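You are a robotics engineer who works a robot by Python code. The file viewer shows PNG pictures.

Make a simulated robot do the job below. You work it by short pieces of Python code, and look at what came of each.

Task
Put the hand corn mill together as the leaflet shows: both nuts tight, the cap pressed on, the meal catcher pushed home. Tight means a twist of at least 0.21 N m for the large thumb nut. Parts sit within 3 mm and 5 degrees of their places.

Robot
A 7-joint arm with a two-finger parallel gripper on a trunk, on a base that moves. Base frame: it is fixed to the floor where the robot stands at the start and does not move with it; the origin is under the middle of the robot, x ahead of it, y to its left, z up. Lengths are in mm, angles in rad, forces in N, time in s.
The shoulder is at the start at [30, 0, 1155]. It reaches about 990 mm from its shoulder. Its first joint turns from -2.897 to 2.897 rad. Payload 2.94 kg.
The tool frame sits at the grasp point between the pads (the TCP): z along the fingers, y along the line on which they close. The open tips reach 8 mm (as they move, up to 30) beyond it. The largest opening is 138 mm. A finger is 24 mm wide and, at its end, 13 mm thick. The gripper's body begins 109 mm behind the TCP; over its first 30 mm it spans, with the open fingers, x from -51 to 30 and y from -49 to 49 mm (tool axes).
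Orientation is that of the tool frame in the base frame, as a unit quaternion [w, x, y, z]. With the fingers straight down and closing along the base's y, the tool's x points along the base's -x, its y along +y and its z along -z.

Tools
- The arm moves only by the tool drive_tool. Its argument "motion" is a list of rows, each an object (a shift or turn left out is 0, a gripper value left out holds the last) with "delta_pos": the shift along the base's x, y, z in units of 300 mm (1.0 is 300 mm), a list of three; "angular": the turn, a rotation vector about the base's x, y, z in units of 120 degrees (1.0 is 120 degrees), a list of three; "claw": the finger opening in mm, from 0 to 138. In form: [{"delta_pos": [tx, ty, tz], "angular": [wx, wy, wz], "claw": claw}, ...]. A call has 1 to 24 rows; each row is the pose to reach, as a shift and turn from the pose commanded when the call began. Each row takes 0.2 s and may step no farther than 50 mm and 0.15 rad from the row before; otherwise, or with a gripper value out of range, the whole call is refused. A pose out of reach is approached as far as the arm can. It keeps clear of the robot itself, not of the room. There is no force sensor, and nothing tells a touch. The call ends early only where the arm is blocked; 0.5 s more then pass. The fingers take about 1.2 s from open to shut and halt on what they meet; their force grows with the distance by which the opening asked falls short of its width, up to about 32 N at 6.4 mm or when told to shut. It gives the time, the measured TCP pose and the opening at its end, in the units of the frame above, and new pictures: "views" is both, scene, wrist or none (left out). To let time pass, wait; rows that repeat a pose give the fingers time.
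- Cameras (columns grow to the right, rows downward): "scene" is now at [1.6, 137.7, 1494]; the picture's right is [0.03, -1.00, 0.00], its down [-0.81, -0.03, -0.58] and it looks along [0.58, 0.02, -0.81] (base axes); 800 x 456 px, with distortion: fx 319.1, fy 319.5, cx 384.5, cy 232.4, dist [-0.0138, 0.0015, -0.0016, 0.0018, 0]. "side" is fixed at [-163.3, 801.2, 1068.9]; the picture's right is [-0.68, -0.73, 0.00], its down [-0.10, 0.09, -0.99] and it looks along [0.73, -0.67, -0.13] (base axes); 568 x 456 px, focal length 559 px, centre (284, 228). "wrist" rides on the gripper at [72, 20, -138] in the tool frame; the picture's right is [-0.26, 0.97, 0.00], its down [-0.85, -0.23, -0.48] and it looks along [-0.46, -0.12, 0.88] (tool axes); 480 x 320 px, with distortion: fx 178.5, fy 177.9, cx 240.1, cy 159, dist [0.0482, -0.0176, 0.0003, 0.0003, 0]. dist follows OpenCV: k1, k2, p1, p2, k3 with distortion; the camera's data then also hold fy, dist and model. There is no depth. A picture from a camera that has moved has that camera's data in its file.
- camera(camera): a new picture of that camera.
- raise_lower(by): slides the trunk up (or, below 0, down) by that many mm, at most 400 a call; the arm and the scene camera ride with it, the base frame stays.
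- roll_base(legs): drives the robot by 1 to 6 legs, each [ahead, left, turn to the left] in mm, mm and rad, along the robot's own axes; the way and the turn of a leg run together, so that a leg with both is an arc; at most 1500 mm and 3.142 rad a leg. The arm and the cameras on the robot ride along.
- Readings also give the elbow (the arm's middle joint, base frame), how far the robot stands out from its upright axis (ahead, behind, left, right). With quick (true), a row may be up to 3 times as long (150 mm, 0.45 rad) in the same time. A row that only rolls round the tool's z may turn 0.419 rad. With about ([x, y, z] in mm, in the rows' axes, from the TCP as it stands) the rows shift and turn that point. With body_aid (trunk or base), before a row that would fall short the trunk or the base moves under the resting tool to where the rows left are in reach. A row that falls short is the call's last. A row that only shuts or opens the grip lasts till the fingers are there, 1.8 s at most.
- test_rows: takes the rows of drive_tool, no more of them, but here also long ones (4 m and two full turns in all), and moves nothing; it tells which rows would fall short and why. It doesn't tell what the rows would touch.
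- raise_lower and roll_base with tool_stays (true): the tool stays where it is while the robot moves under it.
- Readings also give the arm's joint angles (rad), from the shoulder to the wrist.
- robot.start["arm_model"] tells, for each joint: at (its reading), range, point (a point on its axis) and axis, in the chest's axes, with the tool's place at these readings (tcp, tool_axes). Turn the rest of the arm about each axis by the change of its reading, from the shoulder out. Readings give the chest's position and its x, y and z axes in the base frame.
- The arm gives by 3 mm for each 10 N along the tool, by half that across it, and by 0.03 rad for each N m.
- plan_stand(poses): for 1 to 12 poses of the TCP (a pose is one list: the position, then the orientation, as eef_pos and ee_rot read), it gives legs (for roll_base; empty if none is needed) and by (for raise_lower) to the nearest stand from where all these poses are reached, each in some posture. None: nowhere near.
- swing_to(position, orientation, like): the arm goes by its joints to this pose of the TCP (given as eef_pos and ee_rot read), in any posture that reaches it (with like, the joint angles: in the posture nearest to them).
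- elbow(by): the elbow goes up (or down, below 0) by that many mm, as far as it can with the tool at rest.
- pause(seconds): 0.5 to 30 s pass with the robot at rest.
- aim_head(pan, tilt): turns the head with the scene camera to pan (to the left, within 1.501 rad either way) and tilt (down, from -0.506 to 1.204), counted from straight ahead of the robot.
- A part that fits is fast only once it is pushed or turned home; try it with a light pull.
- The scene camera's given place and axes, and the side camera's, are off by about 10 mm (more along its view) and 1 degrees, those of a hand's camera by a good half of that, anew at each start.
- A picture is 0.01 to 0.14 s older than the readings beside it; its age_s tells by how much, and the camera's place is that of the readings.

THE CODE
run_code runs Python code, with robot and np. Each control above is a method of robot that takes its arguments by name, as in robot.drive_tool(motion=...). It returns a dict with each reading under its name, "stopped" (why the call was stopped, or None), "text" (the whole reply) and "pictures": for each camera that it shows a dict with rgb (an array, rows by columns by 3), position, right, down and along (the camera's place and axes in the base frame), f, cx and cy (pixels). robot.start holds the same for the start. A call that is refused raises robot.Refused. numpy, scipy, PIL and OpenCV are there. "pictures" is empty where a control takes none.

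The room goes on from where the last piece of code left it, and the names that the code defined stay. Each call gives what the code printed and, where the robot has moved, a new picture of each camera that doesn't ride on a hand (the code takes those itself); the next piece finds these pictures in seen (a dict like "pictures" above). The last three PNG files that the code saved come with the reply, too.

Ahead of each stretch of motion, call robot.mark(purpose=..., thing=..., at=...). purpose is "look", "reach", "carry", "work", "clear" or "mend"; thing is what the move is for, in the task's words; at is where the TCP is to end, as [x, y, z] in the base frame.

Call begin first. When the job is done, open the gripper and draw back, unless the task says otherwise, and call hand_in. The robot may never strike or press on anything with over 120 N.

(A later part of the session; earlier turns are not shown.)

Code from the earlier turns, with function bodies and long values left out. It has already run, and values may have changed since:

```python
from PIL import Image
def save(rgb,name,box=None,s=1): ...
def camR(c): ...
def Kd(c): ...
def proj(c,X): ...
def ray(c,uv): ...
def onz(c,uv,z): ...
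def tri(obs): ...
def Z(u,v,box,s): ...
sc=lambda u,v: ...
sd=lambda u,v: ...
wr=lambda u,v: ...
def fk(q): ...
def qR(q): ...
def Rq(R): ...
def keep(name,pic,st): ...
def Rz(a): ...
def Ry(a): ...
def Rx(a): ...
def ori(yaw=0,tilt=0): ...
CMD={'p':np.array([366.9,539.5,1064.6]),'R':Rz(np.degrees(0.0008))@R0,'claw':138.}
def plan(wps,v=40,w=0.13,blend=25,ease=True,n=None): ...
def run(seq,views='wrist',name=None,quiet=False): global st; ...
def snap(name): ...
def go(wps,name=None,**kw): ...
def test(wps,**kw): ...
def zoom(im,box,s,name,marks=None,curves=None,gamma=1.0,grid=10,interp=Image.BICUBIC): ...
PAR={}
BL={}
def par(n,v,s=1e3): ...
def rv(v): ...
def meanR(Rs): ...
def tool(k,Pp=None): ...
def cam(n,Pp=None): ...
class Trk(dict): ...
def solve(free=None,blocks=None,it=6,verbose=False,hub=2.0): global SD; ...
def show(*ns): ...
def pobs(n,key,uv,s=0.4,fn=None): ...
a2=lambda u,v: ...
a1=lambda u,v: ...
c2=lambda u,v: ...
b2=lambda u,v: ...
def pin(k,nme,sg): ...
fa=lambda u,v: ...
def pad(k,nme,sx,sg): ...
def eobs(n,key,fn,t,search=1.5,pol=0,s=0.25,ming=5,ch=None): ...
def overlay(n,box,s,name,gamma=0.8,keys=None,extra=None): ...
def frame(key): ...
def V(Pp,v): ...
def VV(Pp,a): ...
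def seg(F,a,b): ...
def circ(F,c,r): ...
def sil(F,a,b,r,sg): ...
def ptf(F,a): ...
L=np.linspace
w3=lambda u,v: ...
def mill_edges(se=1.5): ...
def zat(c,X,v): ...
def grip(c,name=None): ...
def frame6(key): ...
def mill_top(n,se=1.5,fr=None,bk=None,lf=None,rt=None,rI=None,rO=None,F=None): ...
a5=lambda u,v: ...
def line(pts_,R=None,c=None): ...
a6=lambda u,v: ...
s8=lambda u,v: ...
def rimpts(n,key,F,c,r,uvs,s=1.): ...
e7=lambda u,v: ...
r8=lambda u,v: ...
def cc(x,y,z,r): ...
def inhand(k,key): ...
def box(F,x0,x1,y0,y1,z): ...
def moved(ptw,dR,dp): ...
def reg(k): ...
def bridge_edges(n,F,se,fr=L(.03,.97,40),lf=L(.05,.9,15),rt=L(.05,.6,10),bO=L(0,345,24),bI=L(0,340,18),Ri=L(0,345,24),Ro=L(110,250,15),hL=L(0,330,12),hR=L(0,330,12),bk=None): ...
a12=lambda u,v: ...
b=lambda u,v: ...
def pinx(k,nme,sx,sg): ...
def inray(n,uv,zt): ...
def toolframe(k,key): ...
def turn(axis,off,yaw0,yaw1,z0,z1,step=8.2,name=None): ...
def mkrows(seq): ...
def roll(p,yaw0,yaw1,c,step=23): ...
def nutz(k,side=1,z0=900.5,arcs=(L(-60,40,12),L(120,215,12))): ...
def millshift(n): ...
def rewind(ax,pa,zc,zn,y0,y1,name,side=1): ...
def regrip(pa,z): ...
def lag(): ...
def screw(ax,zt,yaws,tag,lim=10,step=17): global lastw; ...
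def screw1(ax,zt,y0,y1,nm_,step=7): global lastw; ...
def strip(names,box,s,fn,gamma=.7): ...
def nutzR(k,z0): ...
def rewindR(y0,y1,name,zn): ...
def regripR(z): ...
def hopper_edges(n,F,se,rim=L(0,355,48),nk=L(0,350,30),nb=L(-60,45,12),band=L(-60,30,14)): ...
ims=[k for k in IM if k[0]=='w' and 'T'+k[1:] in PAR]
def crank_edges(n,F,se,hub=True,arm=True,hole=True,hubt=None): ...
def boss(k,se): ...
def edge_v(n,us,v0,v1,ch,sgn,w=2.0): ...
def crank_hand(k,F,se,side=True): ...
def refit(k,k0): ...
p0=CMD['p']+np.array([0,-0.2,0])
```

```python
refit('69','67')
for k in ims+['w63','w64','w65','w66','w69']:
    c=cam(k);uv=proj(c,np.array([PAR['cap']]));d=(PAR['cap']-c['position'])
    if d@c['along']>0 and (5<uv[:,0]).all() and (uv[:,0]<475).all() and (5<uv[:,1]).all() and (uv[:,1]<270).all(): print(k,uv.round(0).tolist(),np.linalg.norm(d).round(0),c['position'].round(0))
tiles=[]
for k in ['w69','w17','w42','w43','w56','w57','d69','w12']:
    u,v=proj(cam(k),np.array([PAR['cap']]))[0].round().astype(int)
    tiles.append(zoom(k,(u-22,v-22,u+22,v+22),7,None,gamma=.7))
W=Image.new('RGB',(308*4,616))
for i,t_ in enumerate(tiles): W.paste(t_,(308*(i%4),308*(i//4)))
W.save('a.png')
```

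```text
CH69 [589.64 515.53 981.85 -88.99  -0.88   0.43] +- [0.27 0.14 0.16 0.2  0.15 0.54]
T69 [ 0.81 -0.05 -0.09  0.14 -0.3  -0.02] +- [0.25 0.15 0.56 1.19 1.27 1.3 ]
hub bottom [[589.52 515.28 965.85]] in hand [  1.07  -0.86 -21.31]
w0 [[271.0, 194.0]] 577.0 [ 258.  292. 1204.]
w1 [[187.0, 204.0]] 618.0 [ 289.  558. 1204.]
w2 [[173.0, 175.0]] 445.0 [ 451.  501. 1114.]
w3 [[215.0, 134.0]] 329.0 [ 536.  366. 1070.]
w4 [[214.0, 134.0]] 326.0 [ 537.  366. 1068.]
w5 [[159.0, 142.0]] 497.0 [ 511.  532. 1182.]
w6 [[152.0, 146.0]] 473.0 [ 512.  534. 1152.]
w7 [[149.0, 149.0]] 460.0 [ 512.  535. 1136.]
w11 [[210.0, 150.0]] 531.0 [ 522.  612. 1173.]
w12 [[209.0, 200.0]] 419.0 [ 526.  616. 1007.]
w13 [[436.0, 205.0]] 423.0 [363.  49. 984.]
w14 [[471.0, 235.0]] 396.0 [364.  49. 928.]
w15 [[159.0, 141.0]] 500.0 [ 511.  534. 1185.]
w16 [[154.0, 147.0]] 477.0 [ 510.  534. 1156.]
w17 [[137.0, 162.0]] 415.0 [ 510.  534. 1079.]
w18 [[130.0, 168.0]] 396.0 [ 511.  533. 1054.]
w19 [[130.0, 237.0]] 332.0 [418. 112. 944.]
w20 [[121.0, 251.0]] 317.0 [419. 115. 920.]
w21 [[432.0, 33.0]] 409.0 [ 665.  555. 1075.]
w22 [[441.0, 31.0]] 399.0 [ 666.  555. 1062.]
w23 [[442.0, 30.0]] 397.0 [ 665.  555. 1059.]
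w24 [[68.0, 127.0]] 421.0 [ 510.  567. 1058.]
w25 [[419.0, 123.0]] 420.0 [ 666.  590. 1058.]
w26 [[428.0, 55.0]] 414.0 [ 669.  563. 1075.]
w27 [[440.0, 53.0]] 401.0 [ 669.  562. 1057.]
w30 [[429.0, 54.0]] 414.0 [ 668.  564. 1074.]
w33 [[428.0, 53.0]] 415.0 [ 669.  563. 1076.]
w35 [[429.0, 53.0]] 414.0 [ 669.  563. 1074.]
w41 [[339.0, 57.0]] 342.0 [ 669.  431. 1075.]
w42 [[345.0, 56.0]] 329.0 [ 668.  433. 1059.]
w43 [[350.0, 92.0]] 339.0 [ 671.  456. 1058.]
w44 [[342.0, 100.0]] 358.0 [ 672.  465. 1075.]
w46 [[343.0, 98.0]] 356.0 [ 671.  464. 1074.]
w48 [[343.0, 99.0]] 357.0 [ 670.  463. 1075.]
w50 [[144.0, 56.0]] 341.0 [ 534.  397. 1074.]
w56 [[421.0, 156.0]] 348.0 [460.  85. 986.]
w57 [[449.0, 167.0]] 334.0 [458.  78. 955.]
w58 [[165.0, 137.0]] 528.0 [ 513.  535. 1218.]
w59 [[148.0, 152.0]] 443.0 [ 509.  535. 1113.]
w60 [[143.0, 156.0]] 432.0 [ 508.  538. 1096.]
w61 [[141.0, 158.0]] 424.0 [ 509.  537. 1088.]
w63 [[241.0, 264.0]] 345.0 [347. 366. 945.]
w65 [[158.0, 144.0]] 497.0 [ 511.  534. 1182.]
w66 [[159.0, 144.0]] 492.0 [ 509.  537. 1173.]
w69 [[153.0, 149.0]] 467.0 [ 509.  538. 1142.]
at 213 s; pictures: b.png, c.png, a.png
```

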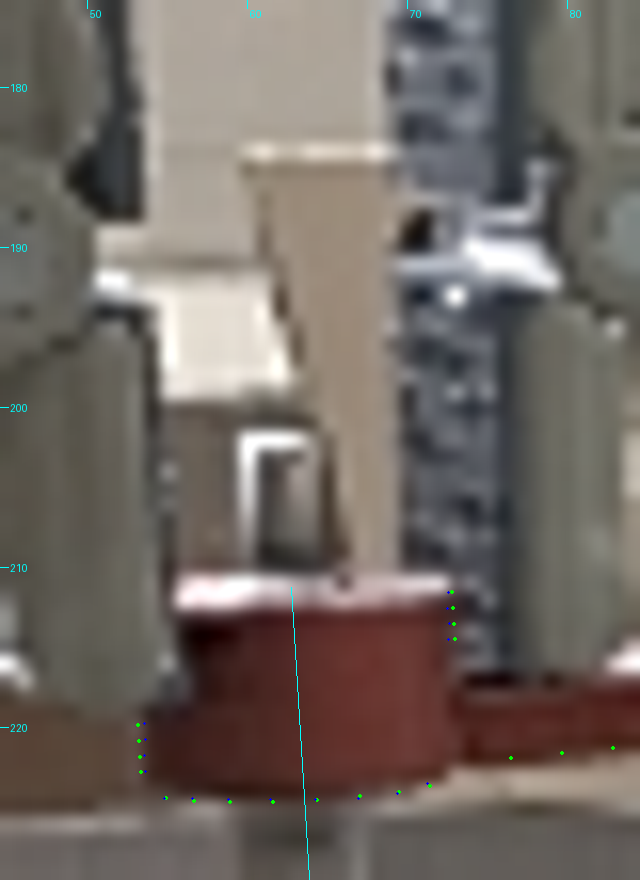

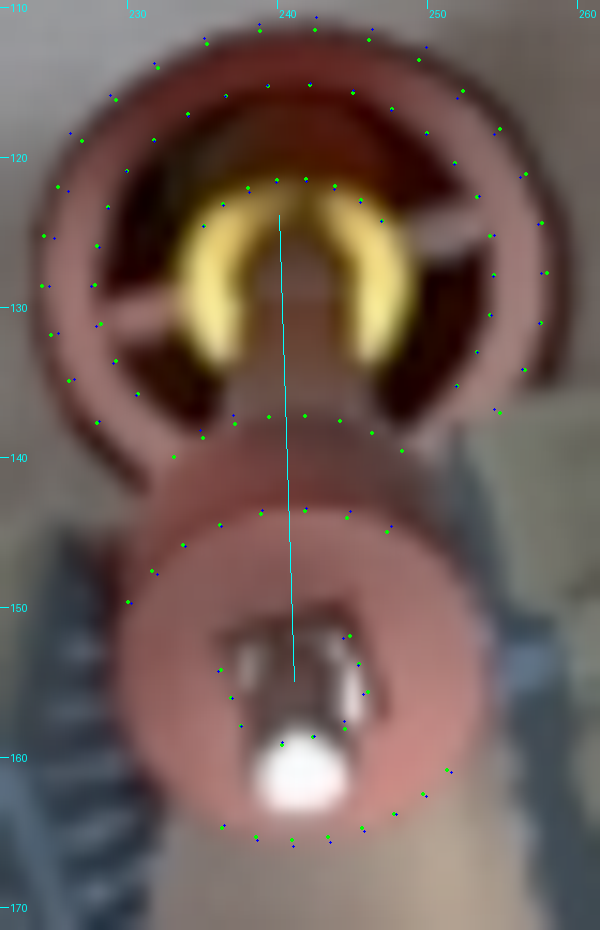

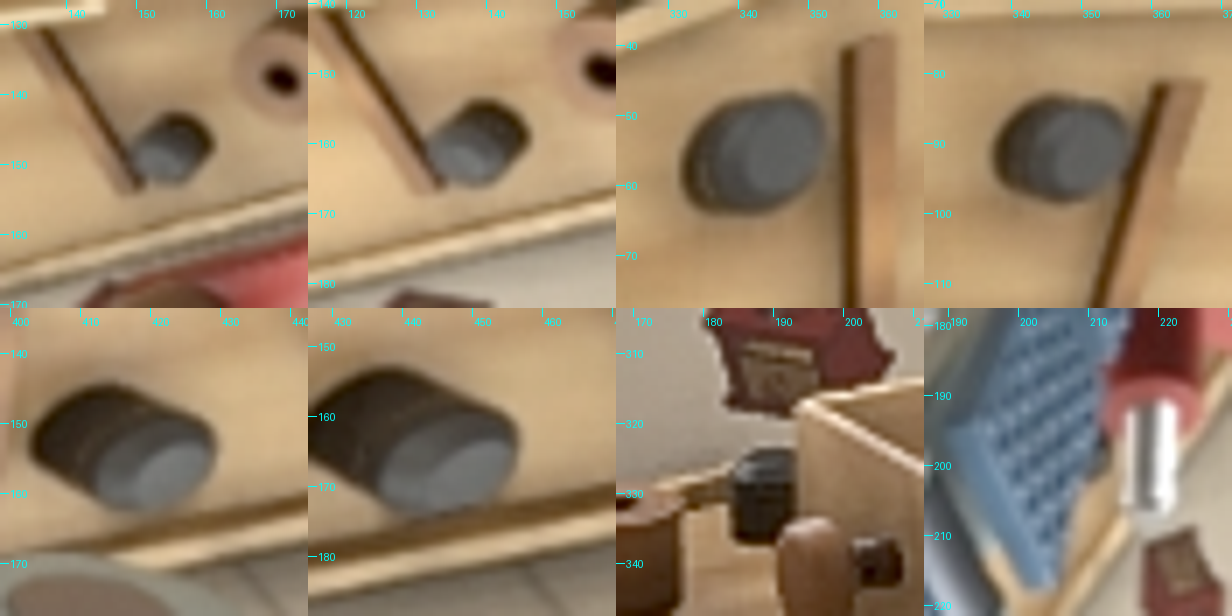

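```python
par('CP',[631,291.5,747,0],[4,4,1.5,.01]);FCP=frame('CP')
par('cpR',[12],3);par('cpS',[15],4);par('cpH',[20],4);par('cpT',[9.5],3)
def cap_edges(n,F,se,bot=True,top=True,sides=True,sho=True):
    c=cam(n);m=F(PAR,np.array([[0,0,0],[1,0,0],[0,1,0.]]));d=c['position']-m[0];az=np.degrees(np.arctan2(d@(m[2]-m[0]),d@(m[1]-m[0])))
    if bot: eobs(n,'cpb',circ(F,(0,0,0),'cpR'),L(az-80,az+80,12),search=se,s=.3,ch=[1,.3,-.5])
    if sides:
        eobs(n,'cpl',sil(F,(0,0,2),(0,0,13),'cpR',1),L(0,1,4),search=se,s=.3,ch=[1,.3,-.5]);eobs(n,'cpr',sil(F,(0,0,2),(0,0,13),'cpR',-1),L(0,1,4),search=se,s=.3,ch=[1,.3,-.5])
    if top:
        eobs(n,'cpt',circ(F,(0,0,'cpH'),'cpT'),L(az-90,az+90,10),search=min(se,1.5),s=.4,ch=[1,1,1.],ming=2)
        el=np.degrees(np.arctan2(d[2],np.hypot(d[0],d[1])))
        if el<52: eobs(n,'cpt2',circ(F,(0,0,'cpH'),'cpT'),L(az+145,az+215,6),search=se,s=.3,ch=[1,.3,-.5])
        elif el>60: eobs(n,'cps2',circ(F,(0,0,'cpS'),'cpR'),L(az+100,az+260,10),search=se,s=.3,ch=[1,.3,-.5])
    if sho: eobs(n,'cps',circ(F,(0,0,'cpS'),'cpR'),L(az-70,az+70,10),search=min(se,1.5),s=.5,ch=[1,1,1.],ming=2)
cims=['w3','w17','w42','w43','w56','w57','w69','w65','w50']
CPP=['CP','cpR','cpS','cpH','cpT']
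for se in (2.5,1.8,1.2):
    for n in cims: cap_edges(n,FCP,se)
    solve(it=4,free=CPP,blocks=[k for k in BL if isinstance(k,tuple) and str(k[1]).startswith('cp')])
show(*CPP)
tiles=[]
for k in ['w69','w3','w42','w43','w56','w57','w50','w17']:
    u,v=proj(cam(k),np.array([PAR['CP'][:3]+[0,0,10]]))[0].round().astype(int)
    overlay(k,(u-22,v-22,u+22,v+22),7,'/tmp/t.png',gamma=.7,keys='cp');tiles.append(Image.open('/tmp/t.png').copy())
W=Image.new('RGB',(308*4,616))
for i,t_ in enumerate(tiles): W.paste(t_,(308*(i%4),308*(i//4)))
W.save('a.png')
zoom('w42',(310,25,380,135),9,'b.png',gamma=.8)
zoom('w57',(385,120,480,200),10,'c.png',gamma=.8)
```

```text
CP [631.63 290.46 747.52   0.  ] +- [0.05 0.06 0.18 0.01]
cpR [10.93] +- [0.04]
cpS [13.79] +- [0.26]
cpH [17.61] +- [0.22]
cpT [11.07] +- [0.09]
at 213 s; pictures: a.png, b.png, c.png
```

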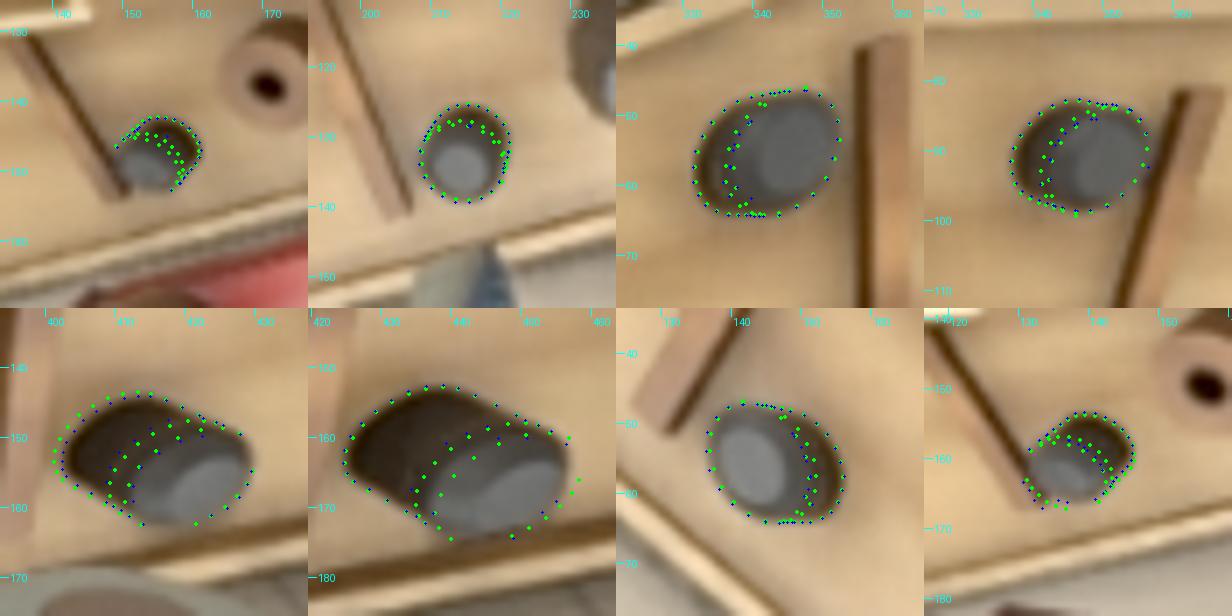

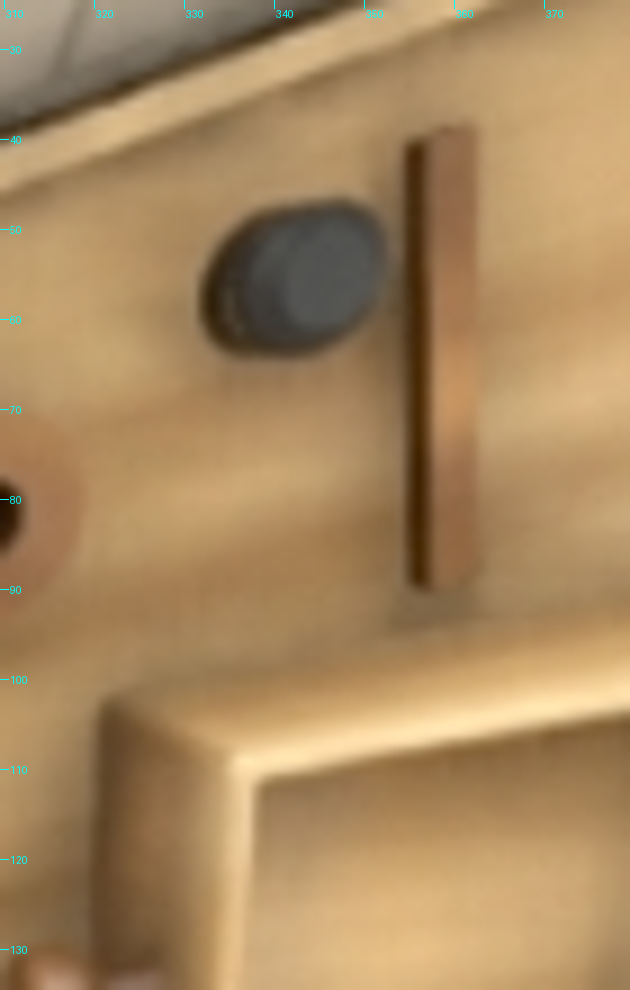

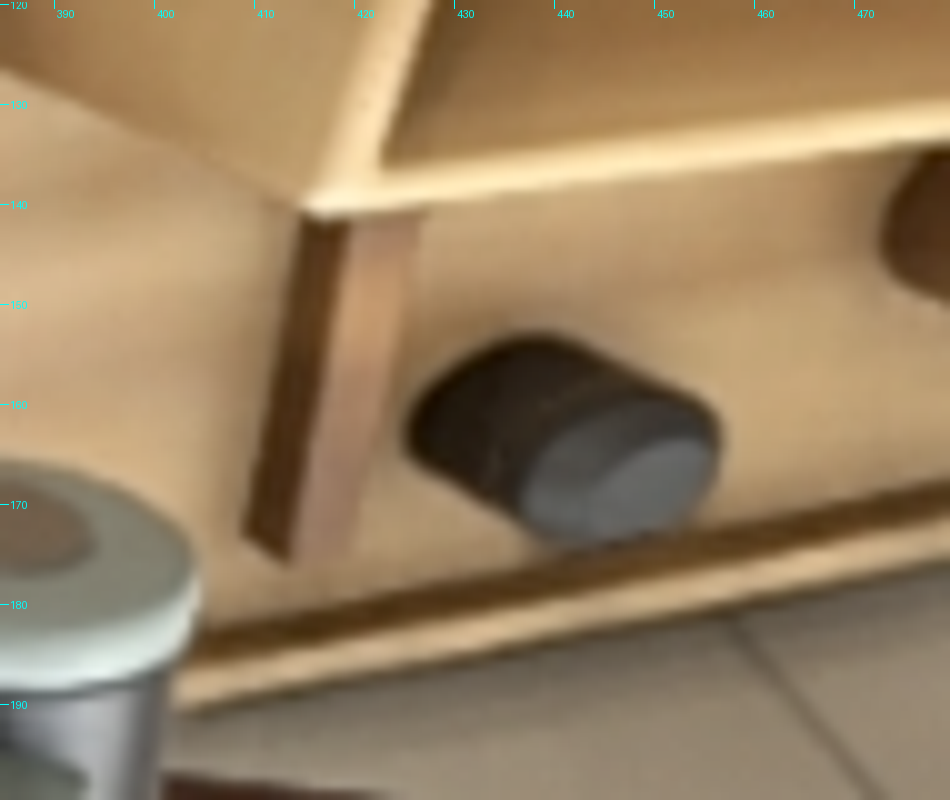

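```python
par('cpT',[7.2],1);par('cpH',[20],3);par('cpS',[16],3)
def cap_edges(n,F,se,bot=True,top=True,sides=True,sho=True):
    c=cam(n);m=F(PAR,np.array([[0,0,0],[1,0,0],[0,1,0.]]));d=c['position']-m[0];az=np.degrees(np.arctan2(d@(m[2]-m[0]),d@(m[1]-m[0])))
    el=np.degrees(np.arctan2(d[2],np.hypot(d[0],d[1])))
    if bot: eobs(n,'cpb',circ(F,(0,0,0),'cpR'),L(az-80,az+80,12),search=se,s=.3,ch=[1,.3,-.5])
    if sides:
        eobs(n,'cpl',sil(F,(0,0,2),(0,0,13),'cpR',1),L(0,1,4),search=se,s=.3,ch=[1,.3,-.5]);eobs(n,'cpr',sil(F,(0,0,2),(0,0,13),'cpR',-1),L(0,1,4),search=se,s=.3,ch=[1,.3,-.5])
    if top:
        eobs(n,'cpt',circ(F,(0,0,'cpH'),'cpT'),L(az-100,az+100,10),search=min(se,1.2),s=.4,ch=[1,1,1.],ming=2)
        BL.pop((n,'cpt2'),None)
        if el>52: eobs(n,'cps2',circ(F,(0,0,'cpS'),'cpR'),L(az+100,az+260,10),search=se,s=.3,ch=[1,.3,-.5])
    if sho: eobs(n,'cps',circ(F,(0,0,'cpS'),'cpR'),L(az-70,az+70,10),search=min(se,1.2),s=.5,ch=[1,1,1.],ming=2)
cims=['w3','w42','w43','w56','w57','w50']
for k in list(BL):
    if isinstance(k,tuple) and str(k[1]).startswith('cp'): BL.pop(k)
for se in (1.8,1.2,1.0):
    for n in cims: cap_edges(n,FCP,se)
    solve(it=4,free=CPP,blocks=[k for k in BL if isinstance(k,tuple) and str(k[1]).startswith('cp')])
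show(*CPP)
tiles=[]
for k in cims+['d69']:
    u,v=proj(cam(k),np.array([PAR['CP'][:3]+[0,0,10]]))[0].round().astype(int)
    overlay(k,(u-22,v-22,u+22,v+22),7,'/tmp/t.png',gamma=.7,keys='cp',extra=[circ(FCP,(0,0,'cpH'),'cpT')(PAR,L(0,360,30),None),circ(FCP,(0,0,'cpS'),'cpR')(PAR,L(0,360,30),None),circ(FCP,(0,0,0),'cpR')(PAR,L(0,360,30),None)] if k[0]=='d' else None);tiles.append(Image.open('/tmp/t.png').copy())
W=Image.new('RGB',(308*4,616))
for i,t_ in enumerate(tiles): W.paste(t_,(308*(i%4),308*(i//4)))
W.save('a.png')
for a,b in(((362.5,38.3),(413.5,176)),((357,39.3),(419.5,174.5))):
    print(tri([(cam('w42'),a),(cam('w57'),b)]))
print(onz(cam('w42'),(357.3,90),753),onz(cam('w42'),(354.6,40.6),747.5))
```

```text
CP [631.71 290.6  747.25  -0.  ] +- [0.05 0.06 0.19 0.01]
cpR [10.79] +- [0.05]
cpS [15.94] +- [0.28]
cpH [19.9] +- [0.33]
cpT [6.52] +- [0.13]
(array([644.51, 262.98, 754.42]), array([[-0.,  0.],
       [-0.,  0.]]))
(array([645.11, 270.17, 754.04]), array([[-0.17,  0.46],
       [-0.19,  0.56]]))
[575.46 268.38 753.  ] [644.54 269.66 747.5 ]
at 213 s; pictures: t.png, a.png
```

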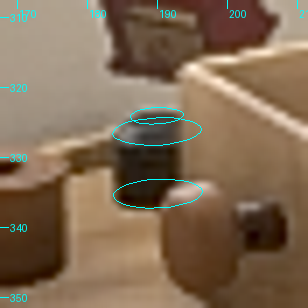

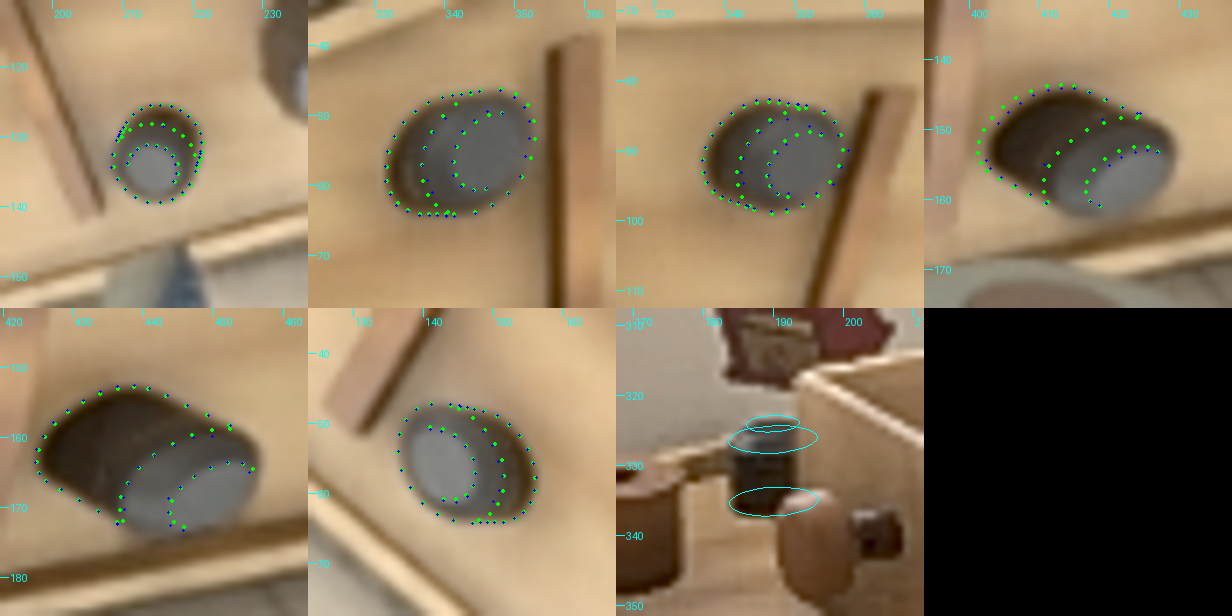

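```python
c=cam('w57')
for nm,uv,z in(('rim bottom',(405,182.5),747.3),('rim bottom',(475,167.8),747.3),('rim top in',(405,187),755),('rim top in',(475,172),755),('rim top out',(405,190.3),755),('rim top out',(475,175.5),755)):
    print(nm,onz(c,uv,z))
c=cam('w42')
for nm,uv,z in(('rim top in',(312,44.5),755),('rim top in',(350,29.5),755),('rim top out',(312,38),755)):
    print(nm,onz(c,uv,z))
wps=[(CMD['p']+[0,0,45],None,40),((610,400,1075),ori(-45),32),((631.7,290.6,930),ori(-90),32),((631.7,290.6,800),ori(-90),32)]
test(wps,v=45)
```

```text
rim bottom [659.92 260.41 747.3 ]
rim bottom [657.45 344.57 747.3 ]
rim top in [660.41 254.79 755.  ]
rim top in [657.11 336.77 755.  ]
rim top out [666.41 255.63 755.  ]
rim top out [663.13 338.54 755.  ]
rim top in [658.65 330.14 755.  ]
rim top in [660.2  279.51 755.  ]
rim top out [666.32 329.37 755.  ]
every row is in reach
at 213 s; pictures: scene, side
```

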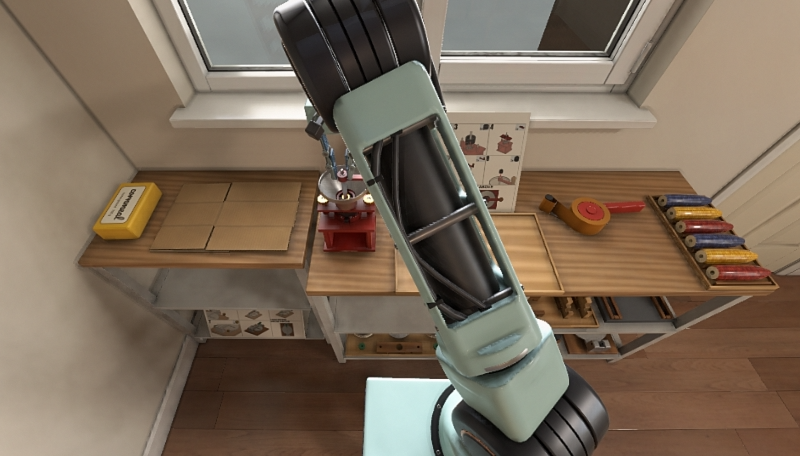

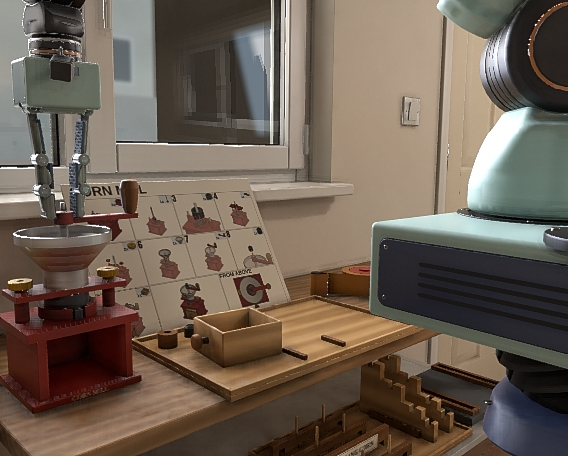

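```python
robot.mark(purpose='clear',thing='crank',at=[588.3,516.,1068.])
p0=CMD['p']+[0,0,1.5]
run([(p0,CMD['R'],0),(p0,CMD['R'],38)],views='none')
robot.mark(purpose='reach',thing='cap',at=[630.7,290.6,780.])
Rc=ori(-90)
wps=[((588.3,516,1072),None,38),((625,350,1072),ori(-55),29),((630.7,290.6,980),Rc,29),((630.7,290.6,803),Rc,29)]
seq=plan(wps,blend=25,v=42)
for s_ in seq: print(s_[0].round(0),round(s_[2]),end='; ')
run(seq,name='70');reg('70')
zoom('w70',(0,0,480,320),2,'a.png',grid=40,gamma=.8)
zoom('d70',(0,170,260,420),4,'b.png',gamma=.8,grid=20)
```

```text
t 213.5 cmd [ 588.28  515.98 1003.62] err [ 1.42 -0.58 -0.62] rot(mrad) [-0.95  0.43 -3.28] grip 38.2 q [-0.723, 0.733, -0.443, 1.367, 0.314, 1.105, 0.251] chestz 1154.9 stopped None
[ 588.  516. 1029.] 38; [ 589.  513. 1065.] 38; [ 593.  494. 1072.] 37; [ 598.  472. 1072.] 36; [ 603.  449. 1072.] 34; [ 608.  427. 1072.] 33; [ 613.  404. 1072.] 32; [ 618.  382. 1072.] 31; [ 623.  360. 1072.] 30; [ 626.  343. 1061.] 29; [ 627.  330. 1041.] 29; [ 628.  318. 1022.] 29; [ 629.  305. 1002.] 29; [630. 294. 981.] 29; [631. 291. 945.] 29; [631. 291. 903.] 29; [631. 291. 861.] 29; [631. 291. 820.] 29; [631. 291. 803.] 29; t 217.8 cmd [630.7 290.6 803. ] err [ 1.6 -0.7  0.4] rot(mrad) [-2.83  2.83 -2.83] grip 29.3 q [-0.428, 1.107, -0.607, 1.445, 0.754, 0.833, 1.133] chestz 1155.8 stopped None
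at 218 s; pictures: scene, side, a.png, b.png
```

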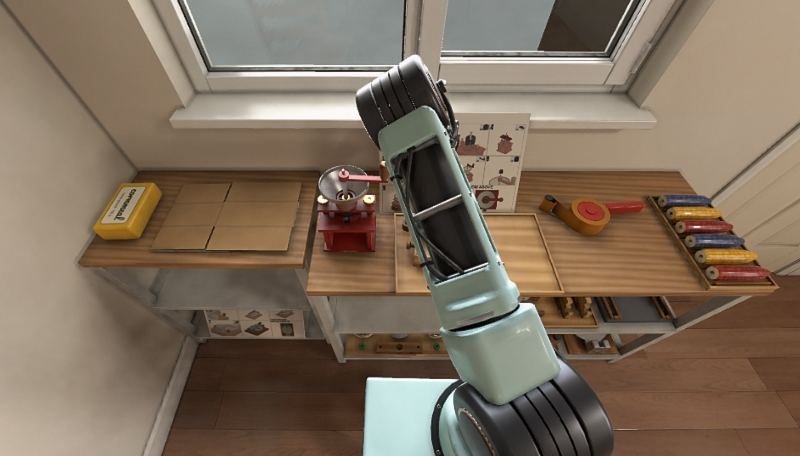

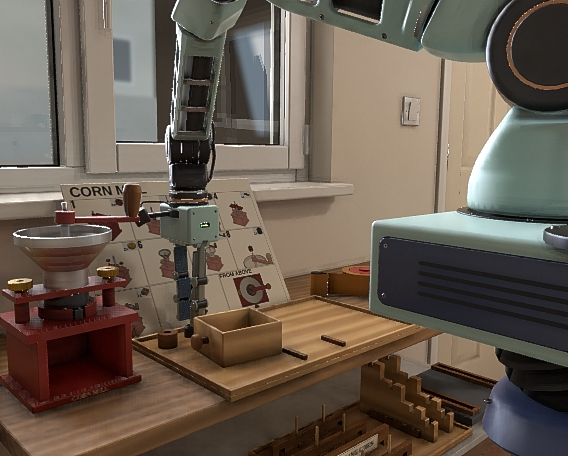

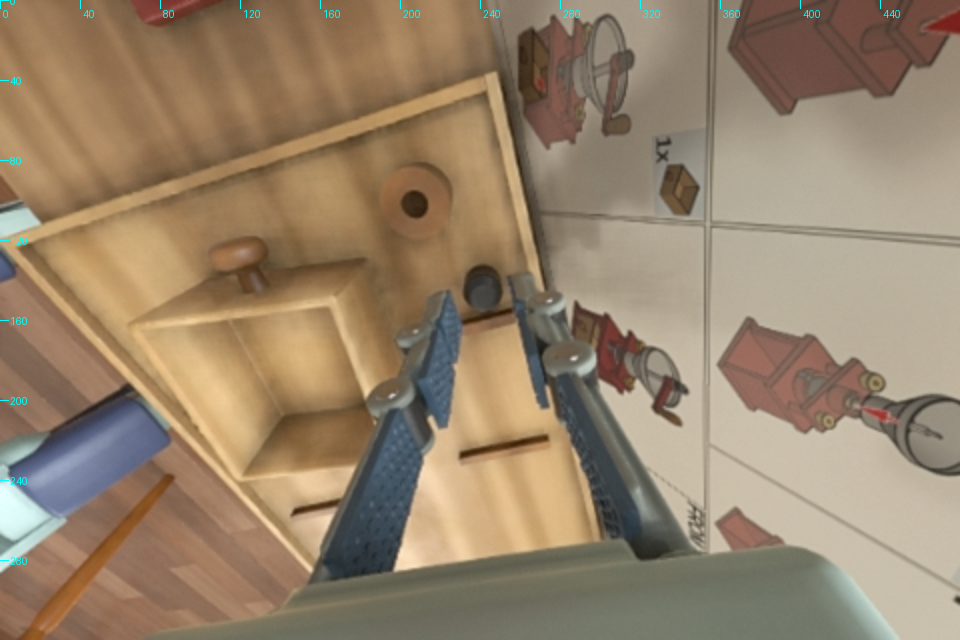

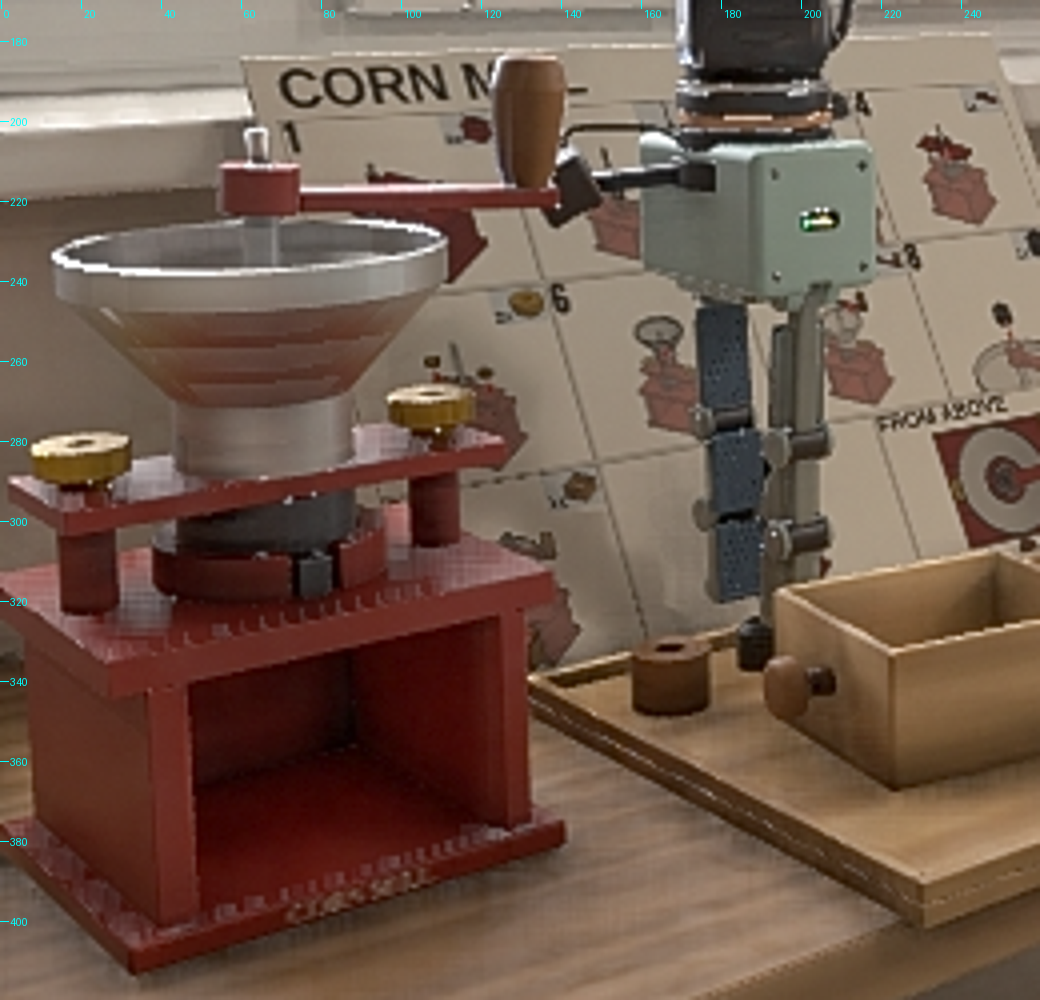

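```python
for se in (2,1.2):
    cap_edges('w70',FCP,se);solve(it=4,free=['T70'])
show('T70');p,R=tool('70');print(p,PAR['CP'][:3]-p,CMD['p'])
c=cam('w70')
pads=[[p+R@np.array(x) for x in [(-11.5,s*14.6,-4),(-11.5,s*14.6,28.7),(11.5,s*14.6,28.7),(11.5,s*14.6,-4)]] for s in (1,-1)]
foot=[[np.r_[(p+R@np.array(x))[:2],755] for x in [(-12,s*14.6,28),(-12,s*27.6,28),(12,s*27.6,28),(12,s*14.6,28),(-12,s*14.6,28)]] for s in (1,-1)]
overlay('w70',(200,100,290,180),11,'a.png',keys='cp',extra=pads+foot)
for uv in ((256,105),(262,128)): print(onz(c,uv,755))
```

```text
T70 [ 0.45 -0.27 -0.11 -0.2  -0.15 -0.  ] +- [0.12 0.26 0.58 1.29 1.29 1.3 ]
[632.16 289.9  802.47] [ -0.45   0.7  -55.22] [630.7 290.6 803. ]
[657.48 327.68 755.  ]
[658.48 302.12 755.  ]
at 218 s; pictures: a.png
```

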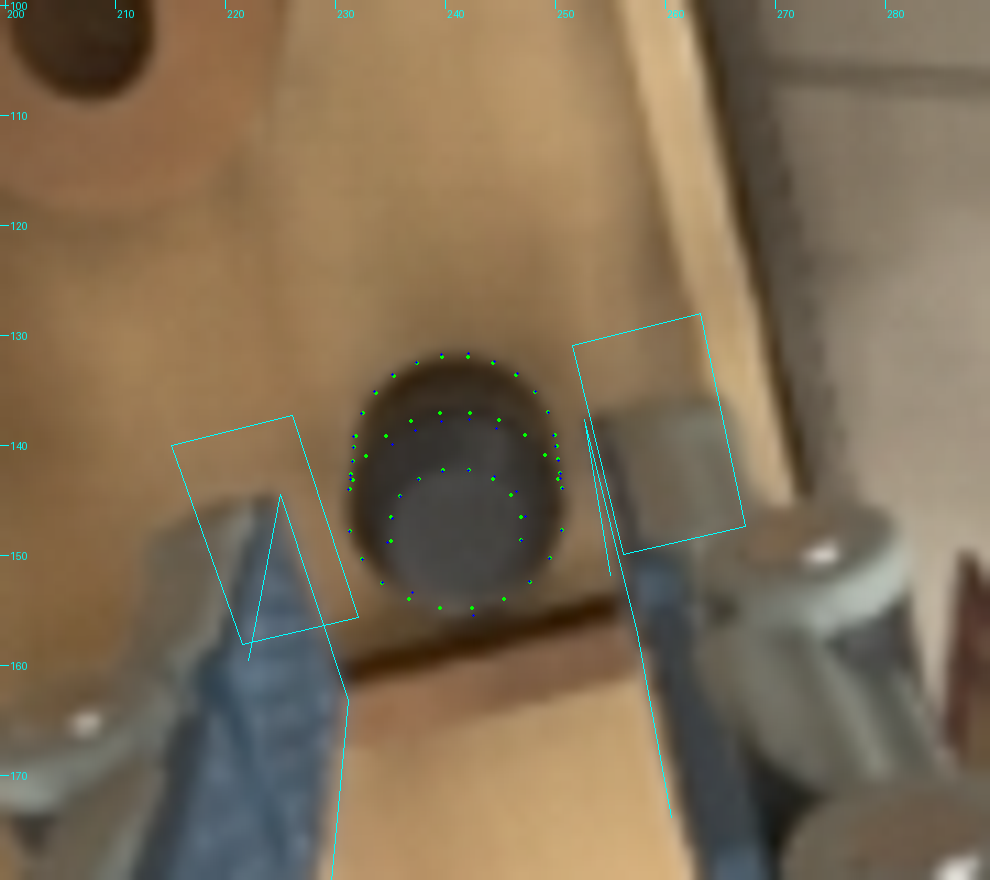

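```python
p1=CMD['p']+np.array([-1.3,0.7,-22.0])
run([(p1+[0,0,14],Rc,25.8),(p1+[0,0,7],Rc,25.8),(p1+[0,0,2],Rc,25.8),(p1,Rc,25.8),(p1,Rc,0)],name='71');reg('71')
zoom('w71',(200,100,290,180),11,'a.png',gamma=.8)
zoom('d71',(150,290,230,360),11,'b.png',gamma=.7)
```

```text
t 219.6 cmd [629.4 291.3 781. ] err [-0.5  1.3  0.4] rot(mrad) [-1.41  1.41 -2.83] grip 21.7 q [-0.419, 1.141, -0.585, 1.44, 0.77, 0.799, 1.127] chestz 1155.8 stopped None
at 220 s; pictures: scene, side, a.png, b.png
```

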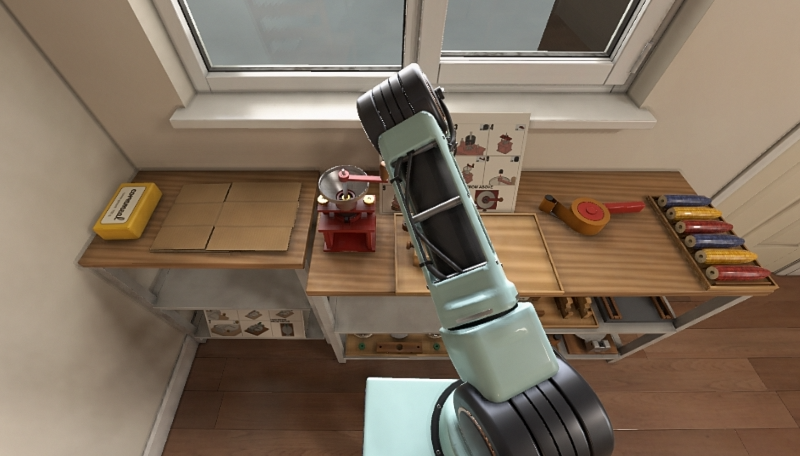

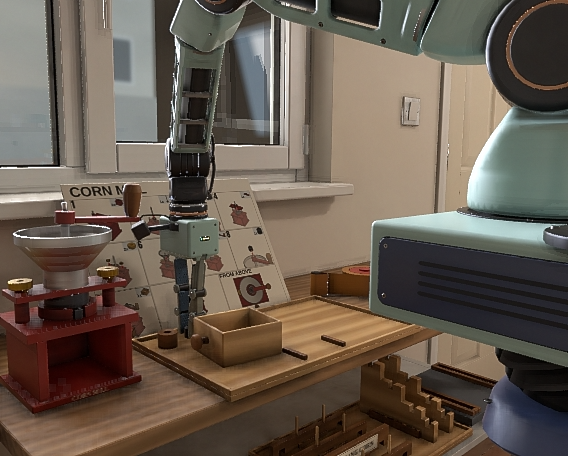

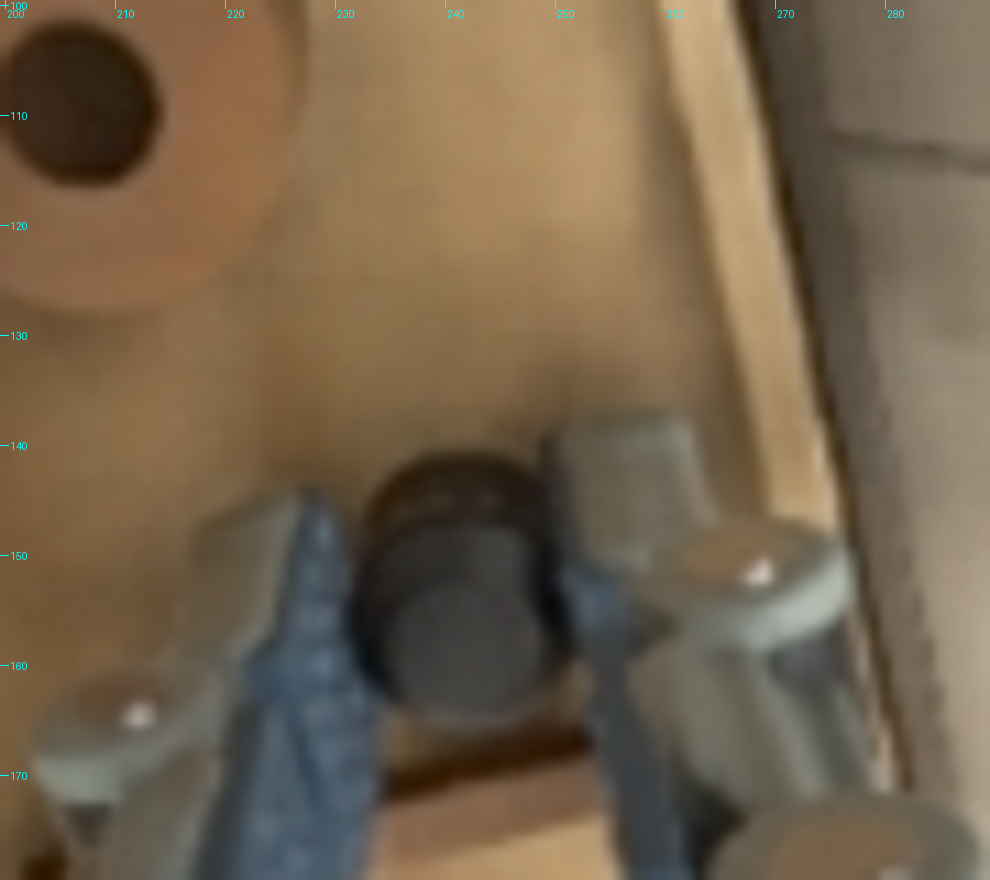

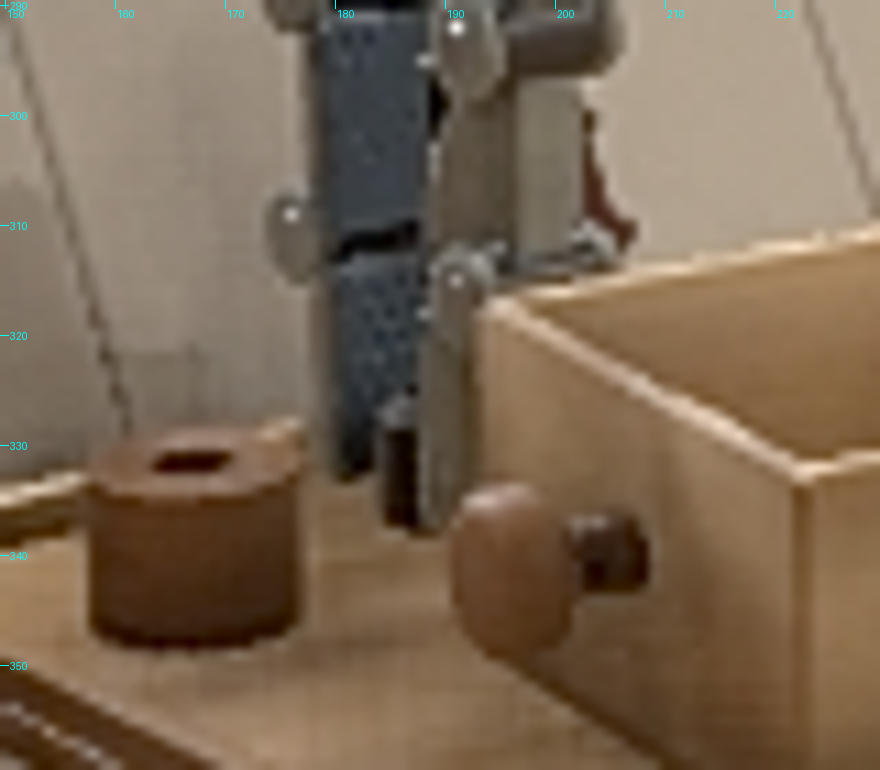

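```python
p71,R71=tool('71')
par('CQ71',[629.5,290.6,747.3,0,0,0],[3,3,.2,.01,.1,.1]);F71=frame6('CQ71')
for se in (2,1.2):
    cap_edges('w71',F71,se,sides=False);solve(it=4,free=['CQ71'])
offc=PAR['CQ71'][:3]-p71;print(PAR['CQ71'],offc)
overlay('w71',(220,130,265,175),16,'c.png',keys='cp',gamma=.6)
tg=np.array([589.7,515.4,1000.])-offc
robot.mark(purpose='carry',thing='cap',at=[float(tg[0]),float(tg[1]),1015.])
p0=CMD['p'].copy()
wps=[((p0[0],p0[1],980),None,None),((625,350,1078),None,None),((tg[0]+1,tg[1]-8,1078),None,None),(tg+[0,0,22],None,None),(tg,None,None)]
seq=plan(wps,blend=22,v=40)
for s_ in seq: print(s_[0].round(0),end='; ')
run(seq,name='72');reg('72')
zoom('w72',(200,100,290,200),10,'a.png',gamma=.7)
zoom('d72',(35,165,95,230),14,'b.png',gamma=.7)
```

```text
[629.05 291.39 747.29   0.     0.01  -0.01] [ -0.03  -0.92 -33.56]
[629. 291. 803.]; [629. 291. 841.]; [629. 291. 878.]; [629. 291. 915.]; [629. 291. 952.]; [629. 297. 988.]; [ 628.  315. 1020.]; [ 626.  334. 1052.]; [ 623.  358. 1076.]; [ 616.  393. 1078.]; [ 608.  429. 1078.]; [ 600.  466. 1078.]; [ 593.  500. 1075.]; [ 590.  516. 1048.]; [ 590.  516. 1034.]; t 223.0 cmd [ 589.73  516.32 1033.56] err [ 0.07 -2.82 -0.36] rot(mrad) [ 1.41  1.41 -2.83] grip 21.7 q [-0.899, 0.803, -0.794, 1.318, 0.574, 1.251, 1.656] chestz 1155.5 stopped None
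at 223 s; pictures: scene, side, c.png, a.png, b.png
```

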